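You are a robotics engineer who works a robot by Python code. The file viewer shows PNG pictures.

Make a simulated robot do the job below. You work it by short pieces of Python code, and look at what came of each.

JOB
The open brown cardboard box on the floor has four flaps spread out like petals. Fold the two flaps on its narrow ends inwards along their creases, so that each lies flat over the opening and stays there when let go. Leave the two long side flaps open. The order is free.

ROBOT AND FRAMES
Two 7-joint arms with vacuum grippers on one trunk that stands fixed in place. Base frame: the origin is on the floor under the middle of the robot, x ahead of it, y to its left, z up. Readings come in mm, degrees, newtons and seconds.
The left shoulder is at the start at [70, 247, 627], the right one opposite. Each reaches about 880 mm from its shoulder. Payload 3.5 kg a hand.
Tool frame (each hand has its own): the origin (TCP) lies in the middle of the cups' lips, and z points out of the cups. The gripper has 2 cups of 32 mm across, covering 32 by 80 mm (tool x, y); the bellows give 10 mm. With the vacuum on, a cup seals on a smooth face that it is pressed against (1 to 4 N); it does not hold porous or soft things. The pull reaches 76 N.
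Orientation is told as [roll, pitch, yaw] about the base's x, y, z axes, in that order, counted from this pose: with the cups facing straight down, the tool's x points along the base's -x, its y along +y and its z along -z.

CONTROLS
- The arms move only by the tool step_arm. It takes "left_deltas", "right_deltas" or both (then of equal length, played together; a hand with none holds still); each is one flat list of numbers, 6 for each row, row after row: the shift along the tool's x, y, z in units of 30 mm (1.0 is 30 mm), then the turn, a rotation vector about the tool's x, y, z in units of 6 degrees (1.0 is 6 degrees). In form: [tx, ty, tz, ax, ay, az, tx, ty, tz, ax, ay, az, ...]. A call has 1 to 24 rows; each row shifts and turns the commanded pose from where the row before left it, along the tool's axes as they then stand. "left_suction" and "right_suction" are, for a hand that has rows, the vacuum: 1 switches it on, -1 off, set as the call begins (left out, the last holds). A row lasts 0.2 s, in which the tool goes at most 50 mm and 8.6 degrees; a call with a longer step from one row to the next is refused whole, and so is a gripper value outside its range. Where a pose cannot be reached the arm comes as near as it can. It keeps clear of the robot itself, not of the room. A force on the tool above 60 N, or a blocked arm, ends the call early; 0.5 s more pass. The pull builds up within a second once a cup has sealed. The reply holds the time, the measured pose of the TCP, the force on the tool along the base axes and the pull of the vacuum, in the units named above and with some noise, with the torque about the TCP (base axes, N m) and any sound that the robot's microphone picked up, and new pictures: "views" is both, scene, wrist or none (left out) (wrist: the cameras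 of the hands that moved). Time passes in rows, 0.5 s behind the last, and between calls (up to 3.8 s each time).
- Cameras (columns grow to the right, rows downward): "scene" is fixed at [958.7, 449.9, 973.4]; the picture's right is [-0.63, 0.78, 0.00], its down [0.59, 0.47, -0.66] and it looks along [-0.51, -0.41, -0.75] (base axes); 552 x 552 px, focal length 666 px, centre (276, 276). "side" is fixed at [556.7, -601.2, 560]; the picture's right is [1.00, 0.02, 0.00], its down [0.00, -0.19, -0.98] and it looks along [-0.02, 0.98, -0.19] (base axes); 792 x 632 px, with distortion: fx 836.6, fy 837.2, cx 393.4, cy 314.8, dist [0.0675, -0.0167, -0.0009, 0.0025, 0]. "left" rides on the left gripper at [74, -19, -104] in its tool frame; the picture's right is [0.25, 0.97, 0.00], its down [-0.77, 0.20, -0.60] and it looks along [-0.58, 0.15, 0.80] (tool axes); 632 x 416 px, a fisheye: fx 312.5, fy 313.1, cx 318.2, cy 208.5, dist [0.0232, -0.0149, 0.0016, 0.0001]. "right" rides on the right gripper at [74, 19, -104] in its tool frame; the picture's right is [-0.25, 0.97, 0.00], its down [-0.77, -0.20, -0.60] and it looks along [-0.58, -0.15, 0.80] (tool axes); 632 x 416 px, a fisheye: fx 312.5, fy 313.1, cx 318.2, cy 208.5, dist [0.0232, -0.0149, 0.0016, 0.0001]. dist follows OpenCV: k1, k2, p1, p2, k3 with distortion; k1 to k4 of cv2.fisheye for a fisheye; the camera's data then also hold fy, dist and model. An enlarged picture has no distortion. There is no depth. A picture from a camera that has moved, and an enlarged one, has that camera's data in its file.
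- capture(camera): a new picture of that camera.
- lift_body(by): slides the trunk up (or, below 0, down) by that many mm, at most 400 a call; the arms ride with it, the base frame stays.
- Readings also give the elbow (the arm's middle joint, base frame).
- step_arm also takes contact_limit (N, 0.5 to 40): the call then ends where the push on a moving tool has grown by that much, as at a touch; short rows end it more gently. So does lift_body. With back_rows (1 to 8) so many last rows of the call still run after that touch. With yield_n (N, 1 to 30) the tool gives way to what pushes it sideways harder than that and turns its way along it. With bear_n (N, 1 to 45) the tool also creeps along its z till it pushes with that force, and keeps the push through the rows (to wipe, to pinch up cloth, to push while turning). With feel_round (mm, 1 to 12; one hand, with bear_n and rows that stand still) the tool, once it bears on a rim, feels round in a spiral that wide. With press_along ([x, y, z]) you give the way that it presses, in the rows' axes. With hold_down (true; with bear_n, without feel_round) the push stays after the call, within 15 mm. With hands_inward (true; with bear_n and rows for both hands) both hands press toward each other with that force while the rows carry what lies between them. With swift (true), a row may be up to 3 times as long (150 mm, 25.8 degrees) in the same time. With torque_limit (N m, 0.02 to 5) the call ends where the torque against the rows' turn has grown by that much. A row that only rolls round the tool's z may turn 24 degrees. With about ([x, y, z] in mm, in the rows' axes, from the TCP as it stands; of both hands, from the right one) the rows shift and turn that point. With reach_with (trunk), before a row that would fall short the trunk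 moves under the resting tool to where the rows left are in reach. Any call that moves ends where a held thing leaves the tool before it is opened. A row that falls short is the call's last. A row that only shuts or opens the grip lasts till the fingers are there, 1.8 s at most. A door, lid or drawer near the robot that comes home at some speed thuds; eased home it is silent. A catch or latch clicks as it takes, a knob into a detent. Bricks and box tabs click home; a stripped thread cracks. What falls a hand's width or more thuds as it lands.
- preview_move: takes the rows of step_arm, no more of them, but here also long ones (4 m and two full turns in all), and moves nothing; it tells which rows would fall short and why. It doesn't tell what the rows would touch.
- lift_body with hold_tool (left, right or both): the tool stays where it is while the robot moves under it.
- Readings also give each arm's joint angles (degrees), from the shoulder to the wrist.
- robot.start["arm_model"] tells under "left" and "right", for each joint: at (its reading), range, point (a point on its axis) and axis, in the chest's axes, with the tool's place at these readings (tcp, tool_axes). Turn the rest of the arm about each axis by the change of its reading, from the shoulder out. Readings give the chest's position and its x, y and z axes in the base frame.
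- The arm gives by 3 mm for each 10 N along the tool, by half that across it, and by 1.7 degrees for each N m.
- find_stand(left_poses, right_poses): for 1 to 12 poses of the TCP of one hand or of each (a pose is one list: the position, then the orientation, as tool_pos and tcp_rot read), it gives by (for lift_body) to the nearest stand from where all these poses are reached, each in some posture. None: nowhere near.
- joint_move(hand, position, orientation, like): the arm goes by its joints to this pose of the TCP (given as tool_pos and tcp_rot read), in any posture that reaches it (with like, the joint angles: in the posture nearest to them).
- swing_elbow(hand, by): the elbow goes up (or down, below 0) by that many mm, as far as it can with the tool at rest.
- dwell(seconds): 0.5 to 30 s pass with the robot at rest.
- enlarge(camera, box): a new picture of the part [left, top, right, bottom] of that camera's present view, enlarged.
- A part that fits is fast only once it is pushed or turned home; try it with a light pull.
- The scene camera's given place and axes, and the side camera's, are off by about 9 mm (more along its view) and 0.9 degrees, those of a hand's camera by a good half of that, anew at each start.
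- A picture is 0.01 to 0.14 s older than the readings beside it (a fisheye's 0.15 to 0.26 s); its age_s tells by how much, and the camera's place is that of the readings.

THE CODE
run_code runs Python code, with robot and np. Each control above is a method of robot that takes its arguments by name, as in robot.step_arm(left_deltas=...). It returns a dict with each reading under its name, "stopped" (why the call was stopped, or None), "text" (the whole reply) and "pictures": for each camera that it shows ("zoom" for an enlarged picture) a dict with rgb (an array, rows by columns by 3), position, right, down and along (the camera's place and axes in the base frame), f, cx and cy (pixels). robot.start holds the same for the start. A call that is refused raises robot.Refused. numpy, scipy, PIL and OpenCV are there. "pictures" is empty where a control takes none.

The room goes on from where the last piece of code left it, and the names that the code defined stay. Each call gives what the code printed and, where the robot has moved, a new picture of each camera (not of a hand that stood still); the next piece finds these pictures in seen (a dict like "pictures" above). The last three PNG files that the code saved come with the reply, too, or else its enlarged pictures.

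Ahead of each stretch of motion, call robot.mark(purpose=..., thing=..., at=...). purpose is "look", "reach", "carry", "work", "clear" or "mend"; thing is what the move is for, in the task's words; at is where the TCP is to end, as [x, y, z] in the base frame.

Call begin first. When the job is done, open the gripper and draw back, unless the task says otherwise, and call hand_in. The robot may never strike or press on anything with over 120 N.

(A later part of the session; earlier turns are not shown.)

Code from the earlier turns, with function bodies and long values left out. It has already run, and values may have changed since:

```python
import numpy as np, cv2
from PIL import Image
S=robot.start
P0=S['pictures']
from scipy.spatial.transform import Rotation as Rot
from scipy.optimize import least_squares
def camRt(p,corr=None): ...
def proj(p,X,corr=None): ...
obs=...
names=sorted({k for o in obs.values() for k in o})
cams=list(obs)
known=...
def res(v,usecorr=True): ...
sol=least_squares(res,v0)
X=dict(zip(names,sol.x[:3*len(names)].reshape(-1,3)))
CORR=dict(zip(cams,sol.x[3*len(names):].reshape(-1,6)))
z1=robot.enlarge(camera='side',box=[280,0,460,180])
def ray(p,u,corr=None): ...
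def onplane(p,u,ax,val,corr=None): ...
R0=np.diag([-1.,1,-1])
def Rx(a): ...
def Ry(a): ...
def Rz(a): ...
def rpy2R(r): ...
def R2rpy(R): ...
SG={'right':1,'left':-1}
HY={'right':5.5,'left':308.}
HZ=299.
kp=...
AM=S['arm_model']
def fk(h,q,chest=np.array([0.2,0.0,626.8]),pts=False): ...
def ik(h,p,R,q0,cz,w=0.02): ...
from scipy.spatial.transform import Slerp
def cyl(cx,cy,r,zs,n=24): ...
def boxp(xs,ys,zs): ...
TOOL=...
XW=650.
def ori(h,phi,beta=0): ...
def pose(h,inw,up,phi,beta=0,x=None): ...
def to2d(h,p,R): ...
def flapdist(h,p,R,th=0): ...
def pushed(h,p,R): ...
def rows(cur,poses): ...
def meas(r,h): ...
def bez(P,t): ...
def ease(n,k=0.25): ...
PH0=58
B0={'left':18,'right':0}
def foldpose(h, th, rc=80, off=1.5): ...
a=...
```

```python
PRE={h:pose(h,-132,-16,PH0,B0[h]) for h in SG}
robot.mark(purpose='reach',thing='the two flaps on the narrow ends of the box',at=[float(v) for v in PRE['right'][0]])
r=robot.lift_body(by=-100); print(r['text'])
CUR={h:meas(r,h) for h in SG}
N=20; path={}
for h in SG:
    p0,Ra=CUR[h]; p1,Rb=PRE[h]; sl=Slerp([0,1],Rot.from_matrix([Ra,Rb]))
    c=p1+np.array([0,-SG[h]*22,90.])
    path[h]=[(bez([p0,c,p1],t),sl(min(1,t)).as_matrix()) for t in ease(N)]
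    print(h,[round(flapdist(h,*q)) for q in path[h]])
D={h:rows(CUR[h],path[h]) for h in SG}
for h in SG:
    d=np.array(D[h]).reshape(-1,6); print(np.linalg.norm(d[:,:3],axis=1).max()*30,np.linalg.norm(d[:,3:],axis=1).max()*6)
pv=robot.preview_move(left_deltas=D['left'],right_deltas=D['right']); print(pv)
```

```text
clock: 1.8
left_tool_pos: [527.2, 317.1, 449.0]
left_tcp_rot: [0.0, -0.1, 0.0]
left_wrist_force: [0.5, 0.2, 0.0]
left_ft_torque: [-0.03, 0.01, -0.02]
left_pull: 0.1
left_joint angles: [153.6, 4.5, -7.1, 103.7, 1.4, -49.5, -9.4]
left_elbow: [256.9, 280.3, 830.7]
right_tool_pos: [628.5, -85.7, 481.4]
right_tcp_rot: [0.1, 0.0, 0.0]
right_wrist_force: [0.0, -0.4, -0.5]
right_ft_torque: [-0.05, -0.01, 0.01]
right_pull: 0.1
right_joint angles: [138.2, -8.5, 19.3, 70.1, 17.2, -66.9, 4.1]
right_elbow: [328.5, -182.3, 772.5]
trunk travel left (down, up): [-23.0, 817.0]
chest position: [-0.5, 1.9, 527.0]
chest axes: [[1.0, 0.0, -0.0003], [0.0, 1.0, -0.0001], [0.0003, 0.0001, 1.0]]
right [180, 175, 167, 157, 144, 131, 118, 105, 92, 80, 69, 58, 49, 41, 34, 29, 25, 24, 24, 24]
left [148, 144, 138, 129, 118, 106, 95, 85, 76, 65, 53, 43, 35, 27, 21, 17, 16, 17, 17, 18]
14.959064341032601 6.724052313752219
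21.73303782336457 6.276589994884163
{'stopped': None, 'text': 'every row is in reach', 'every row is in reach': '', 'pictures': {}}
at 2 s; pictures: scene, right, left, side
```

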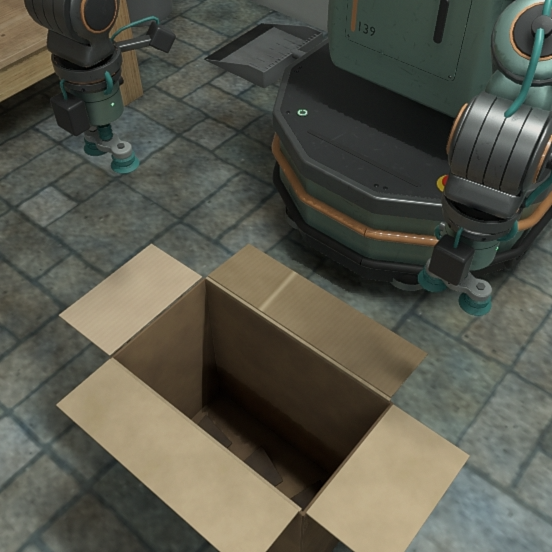

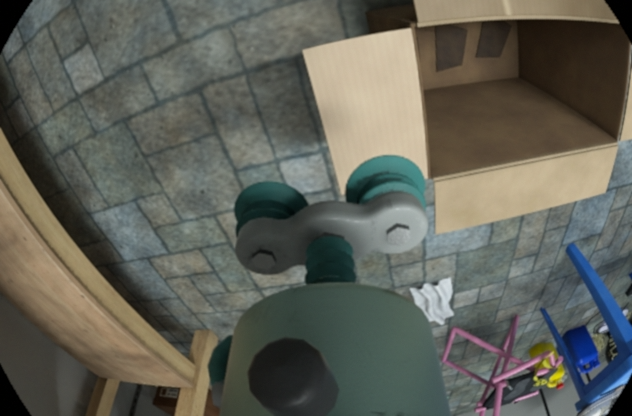

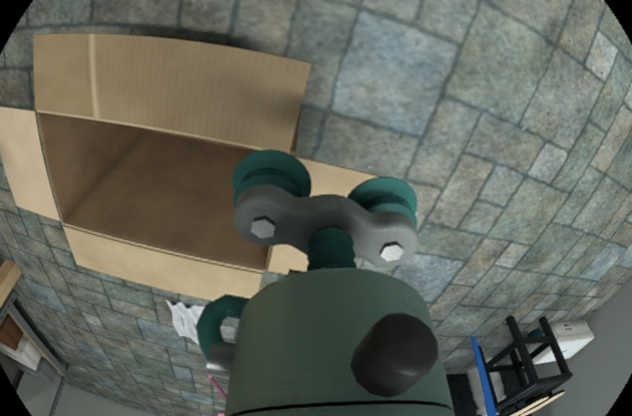

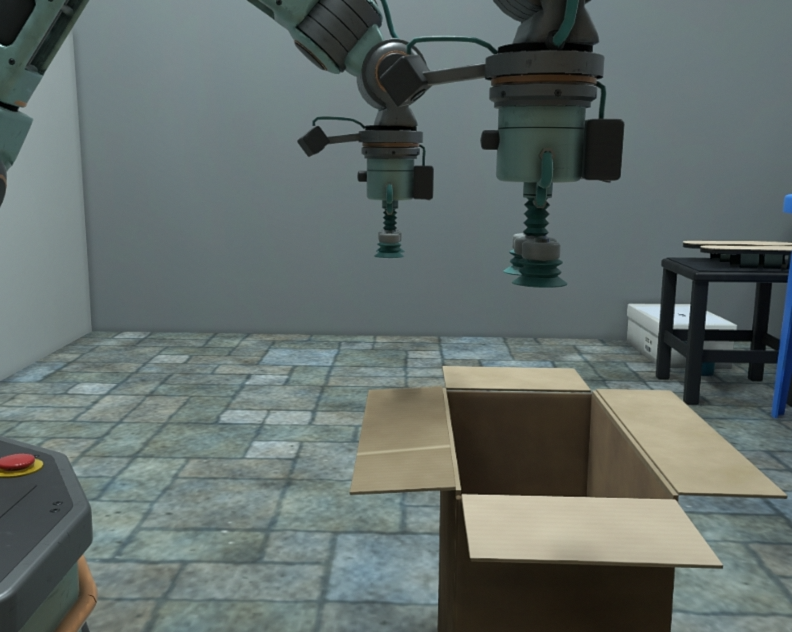

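```python
P1=dict(seen)
robot.mark(purpose='reach',thing='the two flaps on the narrow ends of the box',at=[float(v) for v in PRE['right'][0]])
r=robot.step_arm(left_deltas=D['left'],right_deltas=D['right']); print(r['text'])
CUR={h:path[h][-1] for h in SG}
for h in SG: print(h,CUR[h][0],R2rpy(CUR[h][1]))
```

```text
clock: 6.3
left_tool_pos: [650.3, 440.4, 281.2]
left_tcp_rot: [17.8, -58.1, -90.0]
left_wrist_force: [0.8, 0.2, 0.4]
left_ft_torque: [-0.02, 0.0, 0.01]
left_pull: 0.1
left_joint angles: [87.9, 49.0, 35.7, 40.8, -53.1, -64.7, -75.9]
left_elbow: [317.3, 507.1, 492.3]
right_tool_pos: [650.5, -126.7, 282.4]
right_tcp_rot: [-0.2, -57.9, 90.3]
right_wrist_force: [0.6, -0.9, 0.1]
right_ft_torque: [-0.02, -0.01, 0.0]
right_pull: 0.1
right_joint angles: [101.9, 21.5, 21.1, 65.2, -45.1, -43.8, -73.1]
right_elbow: [402.6, -364.9, 567.4]
left joints allow a turn about the tool's z of: [120.0, -350.0]
right joints allow a turn about the tool's z of: [330.0, -120.0]
trunk travel left (down, up): [-23.0, 817.0]
chest position: [-0.5, 2.0, 526.9]
chest axes: [[1.0, 0.0001, -0.0003], [-0.0001, 1.0, -0.0002], [0.0003, 0.0002, 1.0]]
right [ 650.  -126.5  283. ] [  0. -58.  90.]
left [650. 440. 283.] [ 18. -58. -90.]
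at 6 s; pictures: scene, right, left, side
```

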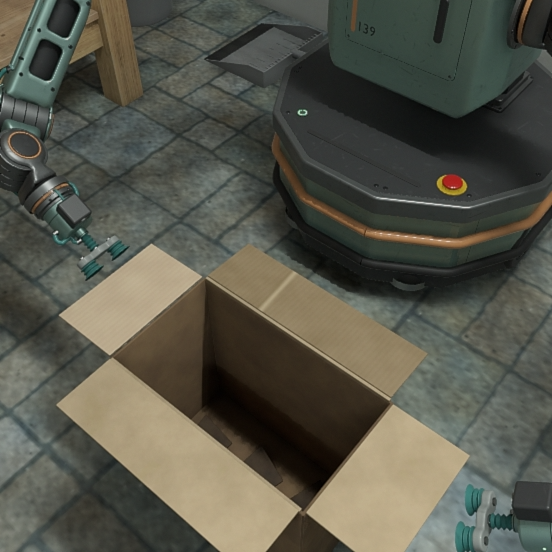

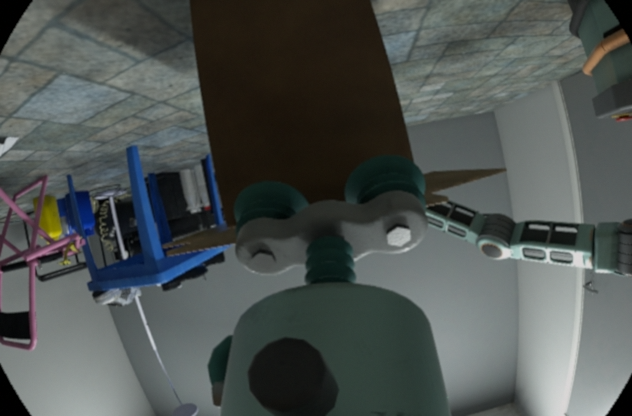

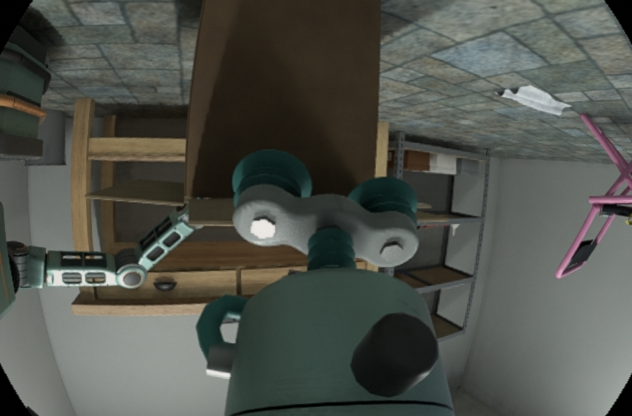

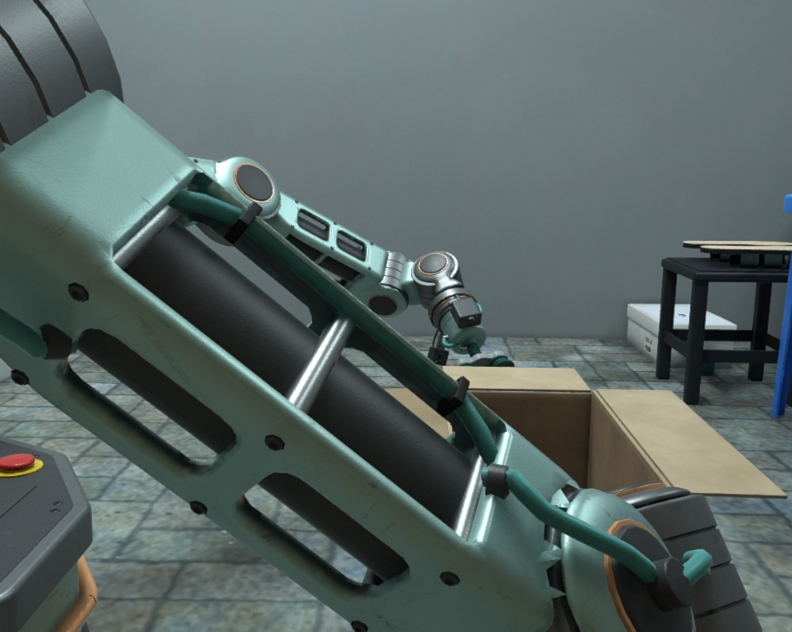

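```python
P2=dict(seen)
def overlay(pics,c,r,sc=2,extra=None,fn=None):
    im=cv2.resize(np.ascontiguousarray(pics[c]['rgb']),None,fx=sc,fy=sc,interpolation=cv2.INTER_CUBIC)
    im=(255*(im/255.)**0.75).astype(np.uint8)
    for u in proj(pics[c],np.array(list(X.values())),CORR[c]): cv2.circle(im,tuple(int(v) for v in u*sc),3,(255,0,0),-1)
    for h in SG:
        p,R=meas(r,h)
        for u in proj(pics[c],TOOL[TOOL[:,2]==0]@R.T+p,CORR[c]):
            if np.all(np.abs(u)<5000): cv2.circle(im,tuple(int(v) for v in u*sc),1,(255,255,0),-1)
    if extra is not None:
        for u in proj(pics[c],extra,CORR[c]):
            if np.all(np.abs(u)<5000): cv2.circle(im,tuple(int(v) for v in u*sc),2,(0,80,255),-1)
    Image.fromarray(im).save(fn or ('o_'+c+'.png'))
for c in ('scene','left','right'): overlay(P2,c,r)
```

```text
at 6 s; pictures: o_scene.png, o_left.png, o_right.png
```

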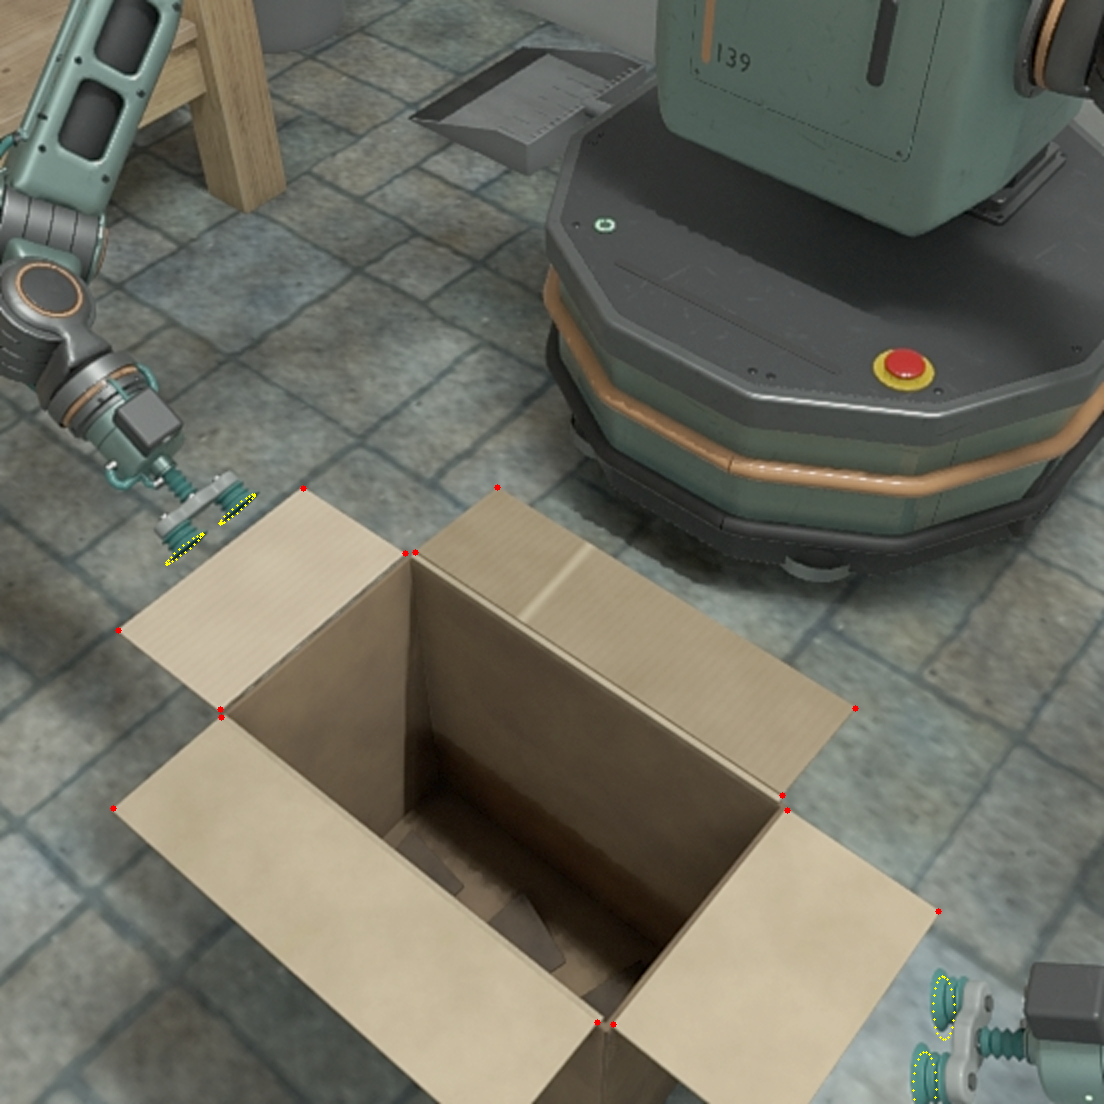

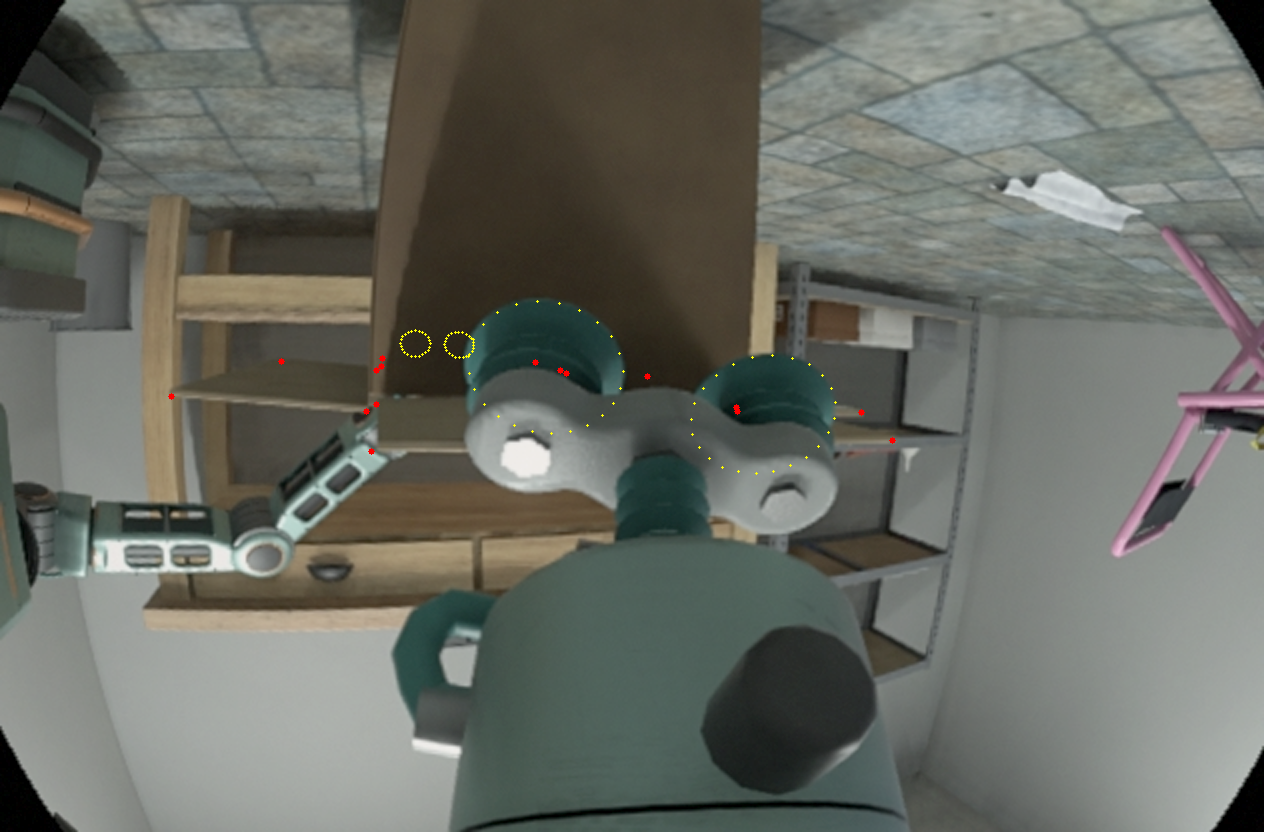

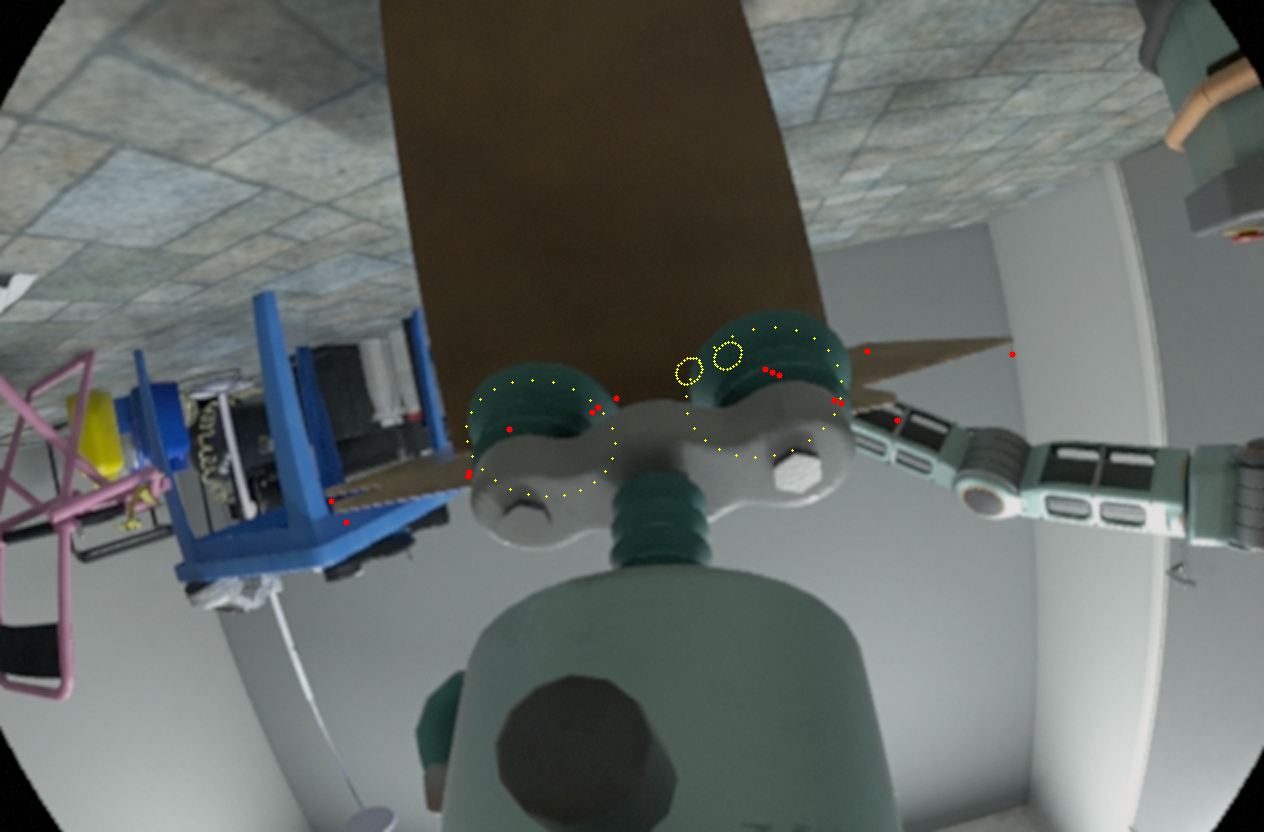

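```python
r2=r
def cups(r,h):
    p,R=meas(r,h); return [p+R@np.array([0,y,0]) for y in(-24,24)]
K2=[(P0[c],c,Xk,u) for c,Xk,u in known]
for c,h,offs in [('scene','left',[(-2,-7),(-2,-7)]),('scene','right',[(-1,-1),(-1,-1)]),('right','right',[(4,-17),(7,-16)]),('left','left',[(0,-2),(1,-1)])]:
    for Xk,o in zip(cups(r2,h),offs): K2.append((P2[c],c,Xk,proj(P2[c],Xk,CORR[c])[0]+np.array(o)/2))
O2=[(P0[c],c,k,u) for c in cams for k,u in obs[c].items()]+[(P2['right'],'right','NtR',np.array([1013,339])/2),(P2['right'],'right','Rtn',np.array([897,400])/2),(P2['left'],'left','NtL',np.array([172,398])/2),(P2['left'],'left','Ltn',np.array([372,452])/2),
 (P1['right'],'right','Rtn',np.array([303.5,50.5])),(P1['right'],'right','Rrn',np.array([411,28])),(P1['right'],'right','FtR',np.array([436,233])),(P1['right'],'right','FtL',np.array([607,192])),(P1['left'],'left','NtR',np.array([34,35])),(P1['left'],'left','NtL',np.array([311,65])),(P1['left'],'left','FtR',np.array([77,264]))]
def res2(v):
    Xs=v[:3*len(names)].reshape(-1,3); C=v[3*len(names):].reshape(-1,6); q=[]
    for p,c,k,u in O2: q+=list((proj(p,Xs[names.index(k)],C[cams.index(c)])[0]-u)/0.8)
    for p,c,Xk,u in K2: q+=list((proj(p,Xk,C[cams.index(c)])[0]-u)/1.0)
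    for i,c in enumerate(cams): q+=list(C[i]/((1 if c in('scene','side') else .55)*np.array([5,5,10,.55,.55,.55])))
    return np.array(q)
sol=least_squares(res2,sol.x); X=dict(zip(names,sol.x[:3*len(names)].reshape(-1,3))); CORR=dict(zip(cams,sol.x[3*len(names):].reshape(-1,6)))
print(np.sqrt(np.mean(sol.fun**2)),CORR)
for k in X: print(k,X[k])
```

```text
0.6772178864865289 {'scene': array([-10.1,   5. , -14.3,   0.6,   0.6,   0.4]), 'side': array([-8.3,  5. , -9.7, -0.2,  0.1,  0.7]), 'right': array([-1.8,  2.5,  0.9, -0.2,  0.3,  0.2]), 'left': array([-3.7,  1.9,  0.3,  0.3, -0. , -0.2])}
FrL [760.7 302.1 300.8]
FrR [759.2  11.  301.5]
FtL [842.5 302.6 301. ]
FtR [839.8   9.9 301.3]
Lrf [755.5 308.7 298.4]
Lrn [593.2 310.2 298.2]
Ltf [756.  410.2 297.8]
Ltn [592.7 407.8 298.6]
NrL [588.6 302.9 301.3]
NrR [588.1  11.4 301.1]
NtL [505.7 302.9 296.5]
NtR [504.2  11.2 294.2]
Rrf [755.    4.6 299.1]
Rrn [592.    4.7 298.6]
Rtf [754.6 -95.3 295.9]
Rtn [592.2 -94.4 295.5]
at 6 s; pictures: none, as the robot has not moved
```

```python
HY={'right':4.7,'left':309.4}; HZ=297.
def fp(h,th): return foldpose(h,th,rc=np.interp(th,[0,50],[73,79]))
def go(path,**kw):
    global CUR
    D={h+'_deltas':rows(CUR[h],path[h]) for h in path}
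    pv=robot.preview_move(**D)
    if 'every row is in reach' not in pv['text']: raise RuntimeError(pv['text'])
    r=robot.step_arm(**D,**kw)
    for h in path:
        CUR[h]=path[h][-1] if r['stopped'] is None else meas(r,h)
        print(h,'aim',path[h][-1][0],R2rpy(path[h][-1][1]),'is',r[h+'_tool_pos'],r[h+'_tcp_rot'],'F',r[h+'_wrist_force'],'T',r[h+'_ft_torque'],r[h+'_joint angles'])
    print('stopped',r['stopped'],[l for l in r['text'].split('\n') if not l.startswith(('left','right','chest','trunk'))])
    return r
pa={}
for h in SG:
    a=((CUR[h][0][1]-HY[h])*SG[h],CUR[h][0][2]-HZ)
    pa[h]=[pose(h,*bez([a,(-112,-43),(-81,-39)],t),PH0,B0[h]) for t in ease(6)]
    cl=[round(flapdist(h,*q,th=-1)) for q in pa[h]]; print(h,cl); assert min(cl)>=9
pb={h:[fp(h,-14+64*t) for t in ease(12)] for h in SG}
print(robot.preview_move(**{h+'_deltas':rows(CUR[h],pa[h]+pb[h][1::2]+[fp(h,t) for t in np.linspace(62,200,12)]) for h in SG})['text'])
robot.mark(purpose='reach',thing='the undersides of the two narrow end flaps',at=[float(v) for v in pa['right'][-1][0]])
r=go(pa)
if r['stopped'] is None:
    robot.mark(purpose='work',thing='fold the two narrow end flaps inwards',at=[float(v) for v in pb['right'][-1][0]])
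    r=go(pb)
```

```text
right [19, 17, 19, 17, 13, 13]
left [14, 17, 17, 17, 12, 10]
every row is in reach
right aim [650.  -76.3 258. ] [  0. -58.  90.] is [651.3, -77.0, 257.6] [-0.2, -57.9, 90.3] F [0.3, 0.7, -1.1] T [0.02, 0.0, -0.03] [98.7, 16.4, 22.4, 63.5, -43.3, -39.4, -73.0]
left aim [650.  390.4 258. ] [ 18. -58. -90.] is [648.3, 391.2, 257.6] [17.9, -58.1, -90.1] F [0.2, -0.7, 0.3] T [0.02, -0.02, -0.02] [93.4, 45.1, 21.4, 51.2, -55.5, -50.5, -77.5]
stopped None ['clock: 7.9']
right aim [650.  -56.5 343.5] [  0.  -54.6  90. ] is [650.3, -57.8, 342.9] [0.0, -54.4, 89.8] F [0.2, 0.1, -0.1] T [-0.01, 0.04, -0.03] [111.6, 14.2, 20.7, 71.2, -39.9, -39.2, -67.6]
left aim [650.  371.2 343. ] [  7.7 -54.6 -90. ] is [649.5, 371.4, 342.3] [7.2, -54.5, -89.5] F [0.0, -0.1, -0.4] T [0.0, 0.02, -0.02] [103.8, 42.5, 21.1, 50.9, -54.0, -65.4, -69.3]
stopped None ['clock: 10.7']
at 11 s; pictures: scene, right, left, side
```

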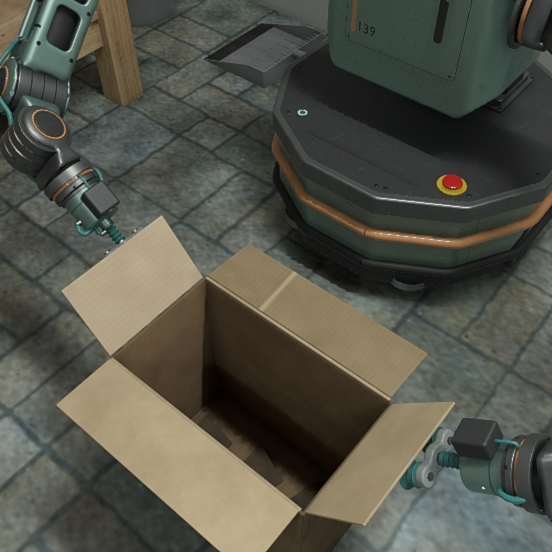

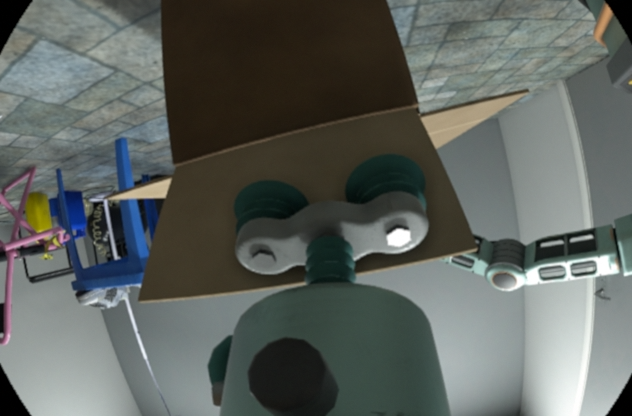

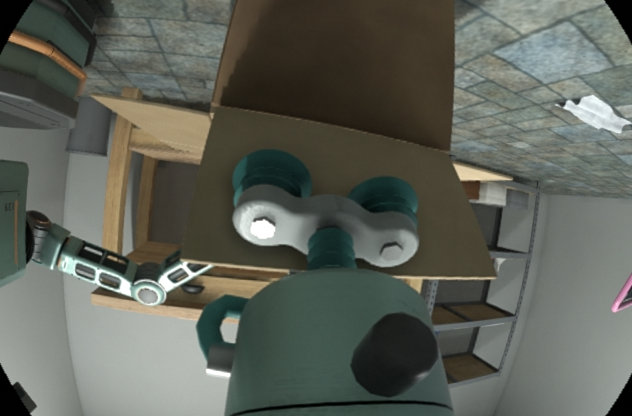

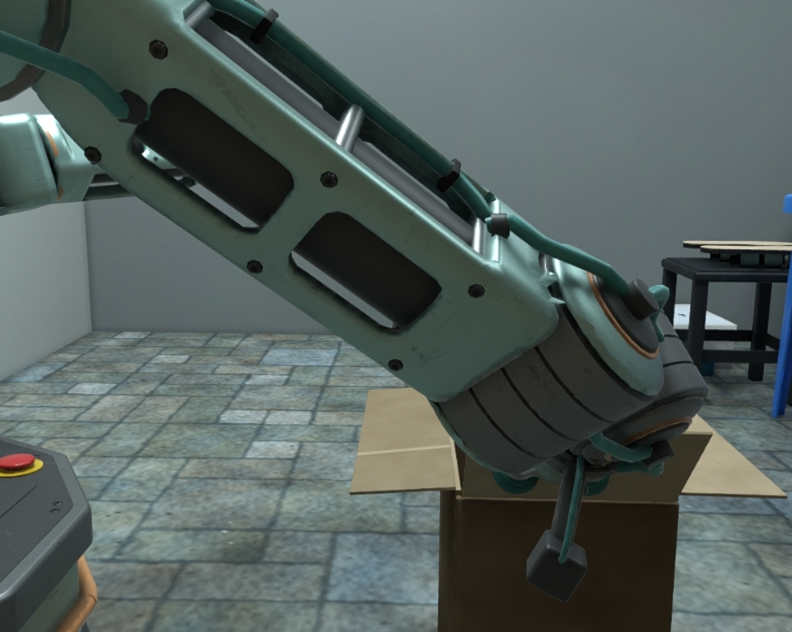

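```python
XN,XF=592.5,755.2
def ang(h,pic,c,u,x):
    P=onplane(pic,u,0,x,CORR[c]); a,b=(P[1]-HY[h])*SG[h],P[2]-HZ; return P,round(np.degrees(np.arctan2(b,-a))%360,1),round(np.hypot(a,b),1)
for h,u,x in [('right',(162,215.5),XN),('right',(62,291),XF),('left',(454.5,403),XN),('left',(363,525),XF)]: print(h,ang(h,seen['scene'],'scene',u,x))
pc={h:[fp(h,50+118*t) for t in ease(22,0.15)] for h in SG}
robot.mark(purpose='work',thing='fold the two narrow end flaps inwards',at=[float(v) for v in pc['right'][-1][0]])
r=go(pc)
```

```text
right (array([592.5, -57.3, 375.2]), np.float64(51.6), np.float64(99.8))
right (array([755.2, -57.6, 375. ]), np.float64(51.4), np.float64(99.8))
left (array([592.5, 372.4, 371.9]), np.float64(50.0), np.float64(97.9))
left (array([755.2, 370.5, 369.6]), np.float64(49.9), np.float64(94.9))
right aim [650.   65.9 312.1] [  0.  -14.1  90. ] is [650.1, 66.6, 311.2] [-0.2, -14.3, 90.0] F [-0.1, 0.3, 0.3] T [-0.02, 0.01, 0.04] [115.1, -19.3, 12.4, 55.3, -15.8, -51.7, -54.6]
left aim [650.  248.2 312.1] [ -0.  -14.1 -90. ] is [649.9, 248.3, 311.8] [-0.1, -14.2, -89.8] F [0.1, 0.5, 1.0] T [0.0, 0.0, 0.03] [120.9, 1.0, -15.8, 72.5, -39.5, -44.5, -69.8]
stopped None ['clock: 15.5']
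at 15 s; pictures: scene, right, left, side
```

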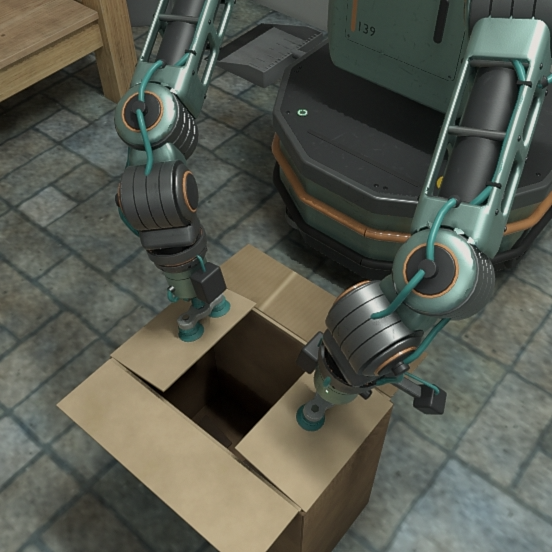

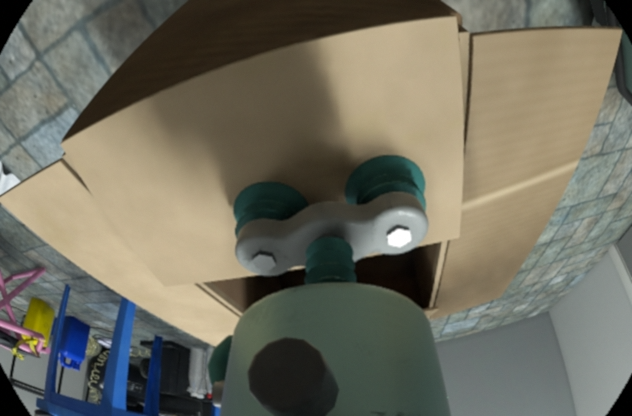

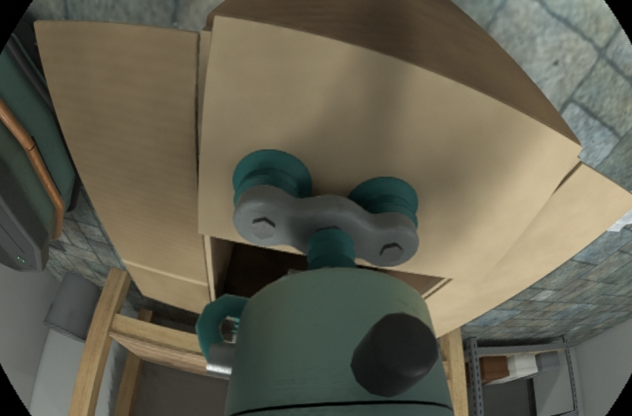

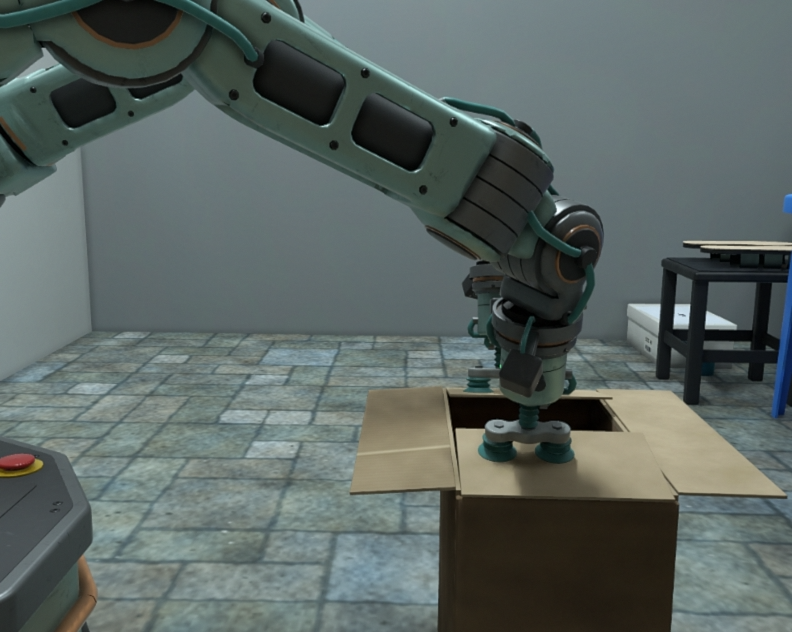

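```python
d=robot.dwell(seconds=1.0); print(d['left_wrist_force'],d['right_wrist_force'])
Z1=robot.enlarge(camera='side',box=[420,340,700,560])['pictures']['zoom']; Image.fromarray(Z1['rgb']).resize((1584,1264),Image.LANCZOS).save('z1.png')
Z2=robot.enlarge(camera='scene',box=[100,240,410,550])['pictures']['zoom']; Image.fromarray(Z2['rgb']).resize((1104,1104),Image.LANCZOS).save('z2.png'); print(Z1['rgb'].shape,Z2['rgb'].shape)
```

```text
[0.0, -0.4, 0.9] [-0.8, -0.4, 0.8]
(632, 792, 3) (552, 552, 3)
at 16 s; pictures: scene, side, z1.png, z2.png
```

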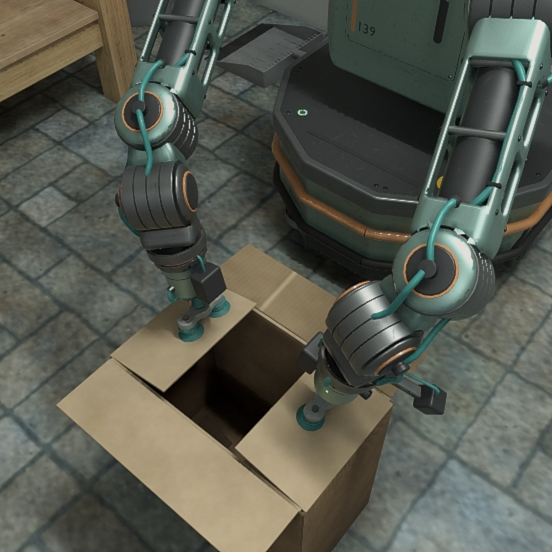

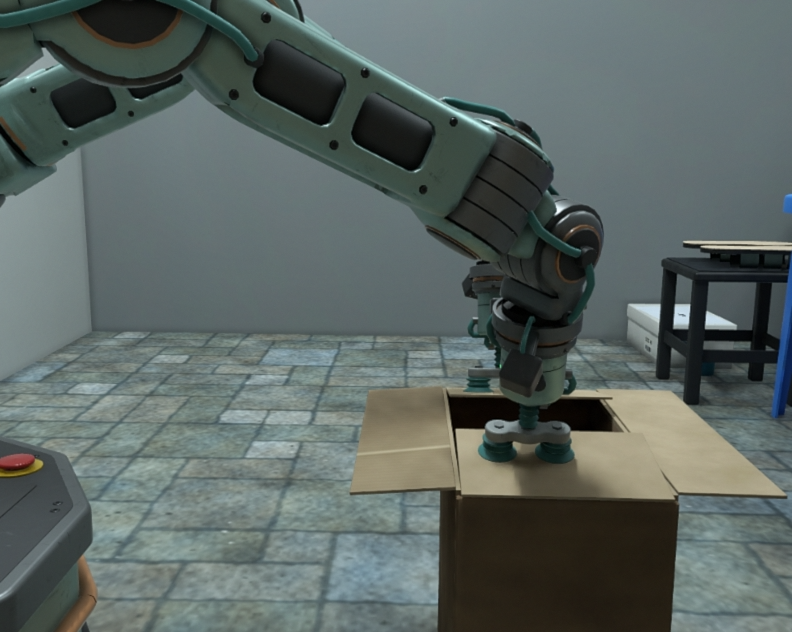

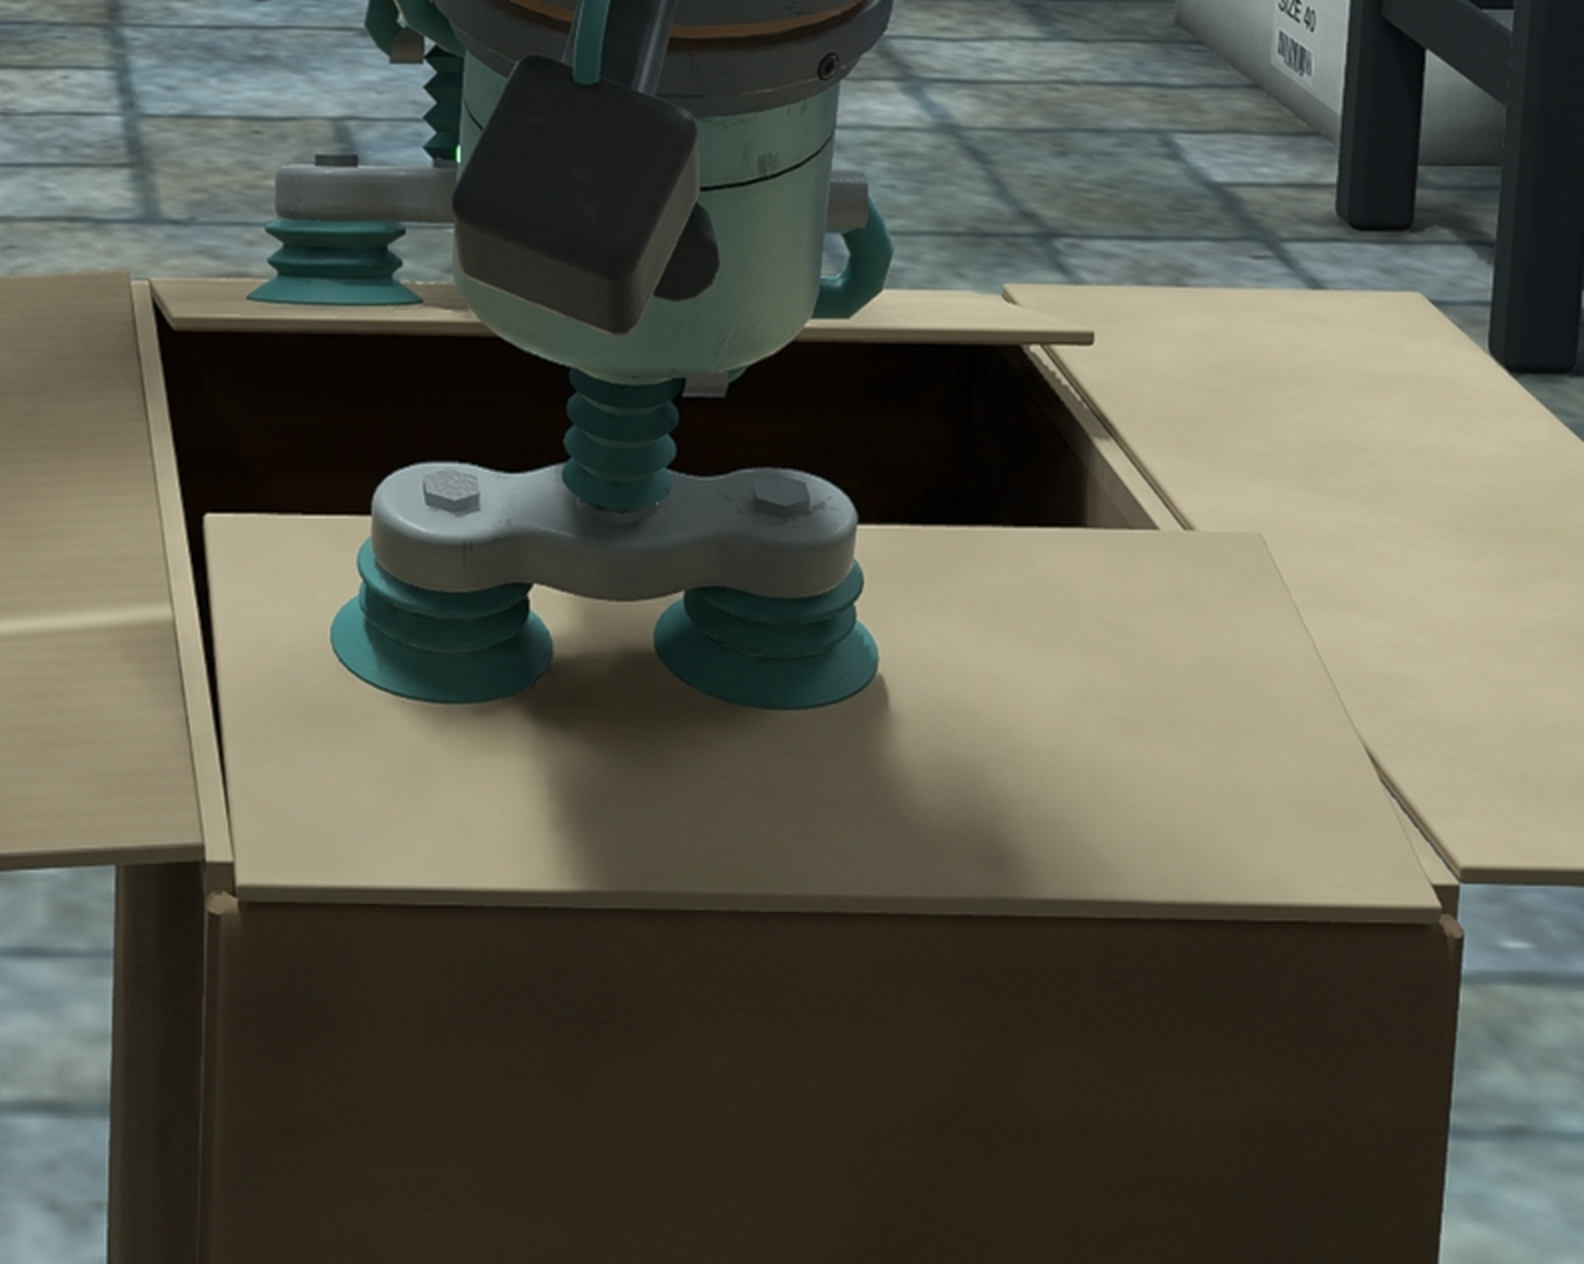

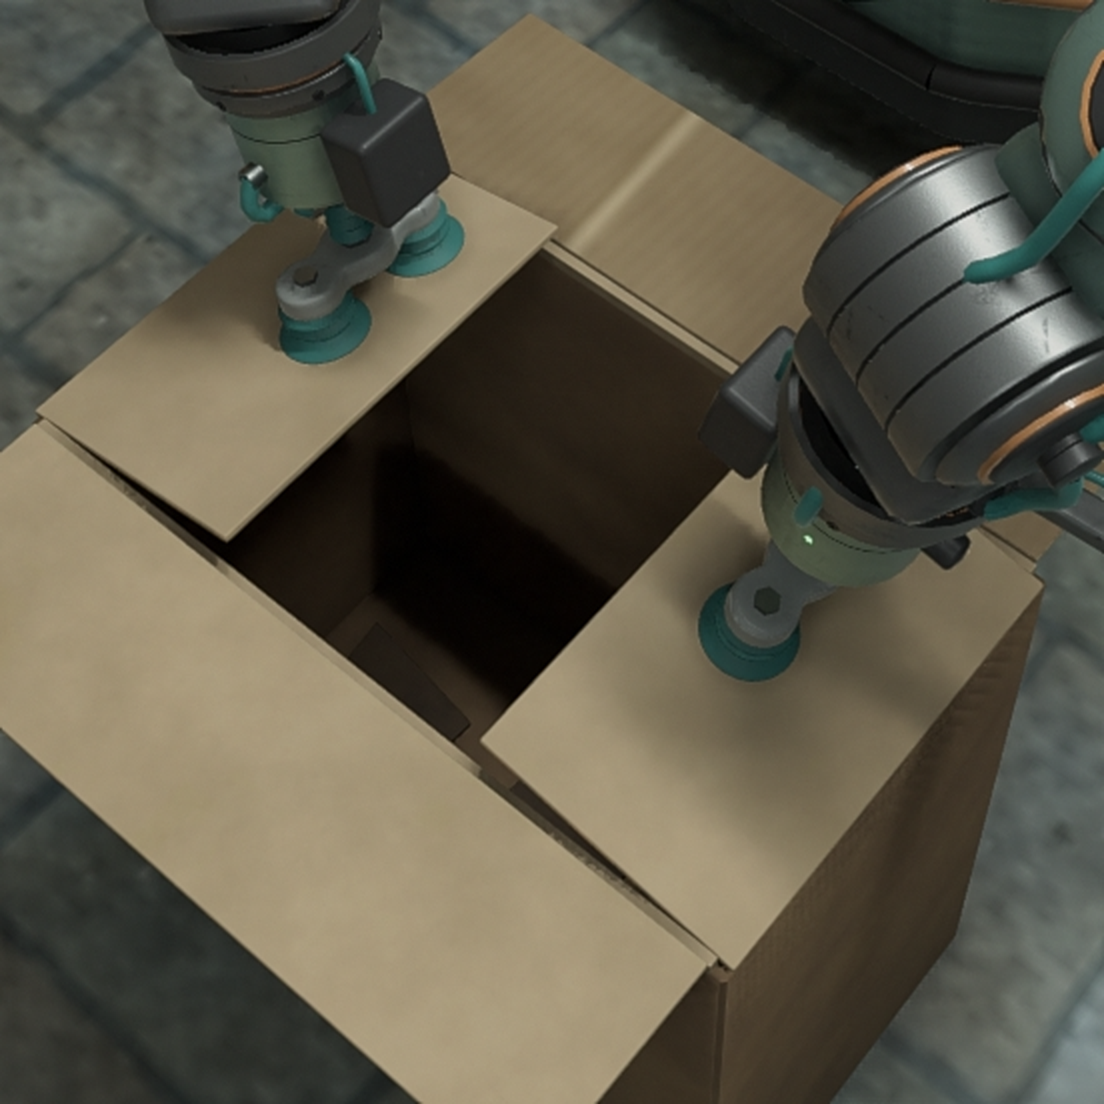

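```python
for h,pic,c,u,x in [('right',Z1,'side',(205,514),XN),('right',Z1,'side',(1261,533),XF),('left',Z1,'side',(173,318),XN),('left',Z1,'side',(1093,332),XF),('right',Z2,'scene',(557,227),XN),('right',Z2,'scene',(228,536),XF),('left',Z2,'scene',(481,740),XF),('left',Z2,'scene',(731,967),XF),('right',Z2,'scene',(37,409),XF)]:
    print(h,c,ang(h,pic,c,np.array(u)/2,x))
pd_={h:[fp(h,168+15*t) for t in ease(4)] for h in SG}
robot.mark(purpose='work',thing='press the two narrow end flaps flat',at=[float(v) for v in pd_['right'][-1][0]])
r=go(pd_,contact_limit=5)
def zooms():
    global Z1,Z2
    Z1=robot.enlarge(camera='side',box=[420,340,700,560])['pictures']['zoom']; Image.fromarray(Z1['rgb']).resize((1584,1264),Image.LANCZOS).save('z1.png')
    Z2=robot.enlarge(camera='scene',box=[100,240,410,550])['pictures']['zoom']; Image.fromarray(Z2['rgb']).resize((1104,1104),Image.LANCZOS).save('z2.png')
zooms()
```

```text
right side (array([592.5, 107.9, 316.9]), np.float64(169.1), np.float64(105.2))
right side (array([755.2, 100.5, 319.3]), np.float64(166.9), np.float64(98.3))
left side (array([592.5, 216.9, 317.2]), np.float64(167.7), np.float64(94.7))
left side (array([755.2, 211. , 319.1]), np.float64(167.3), np.float64(100.9))
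right scene (array([592.5, 101.6, 318.6]), np.float64(167.4), np.float64(99.3))
right scene (array([755.2, 102.6, 320.6]), np.float64(166.5), np.float64(100.7))
left scene (array([755.2, 210.4, 317.1]), np.float64(168.5), np.float64(101.0))
left scene (array([755.2, 306.6, 295.9]), np.float64(200.6), np.float64(3.0))
right scene (array([755.2,   6.1, 301.3]), np.float64(107.9), np.float64(4.5))
right aim [650.   67.5 298.8] [  0. -10.  90.] is [649.4, 67.9, 296.2] [0.0, -9.9, 89.9] F [-0.3, 1.4, 1.5] T [-0.02, 0.02, -0.01] [113.0, -22.0, 10.2, 52.1, -13.8, -54.3, -54.2]
left aim [650.  246.6 298.8] [  0. -10. -90.] is [649.2, 245.5, 298.2] [-0.3, -10.1, -89.8] F [-0.4, -0.9, 1.7] T [0.04, -0.02, 0.02] [119.8, -2.3, -17.3, 72.9, -37.1, -43.3, -69.8]
stopped None ['clock: 17.6', 'heard: thud, thud']
at 18 s; pictures: scene, right, left, side, z1.png, z2.png
```

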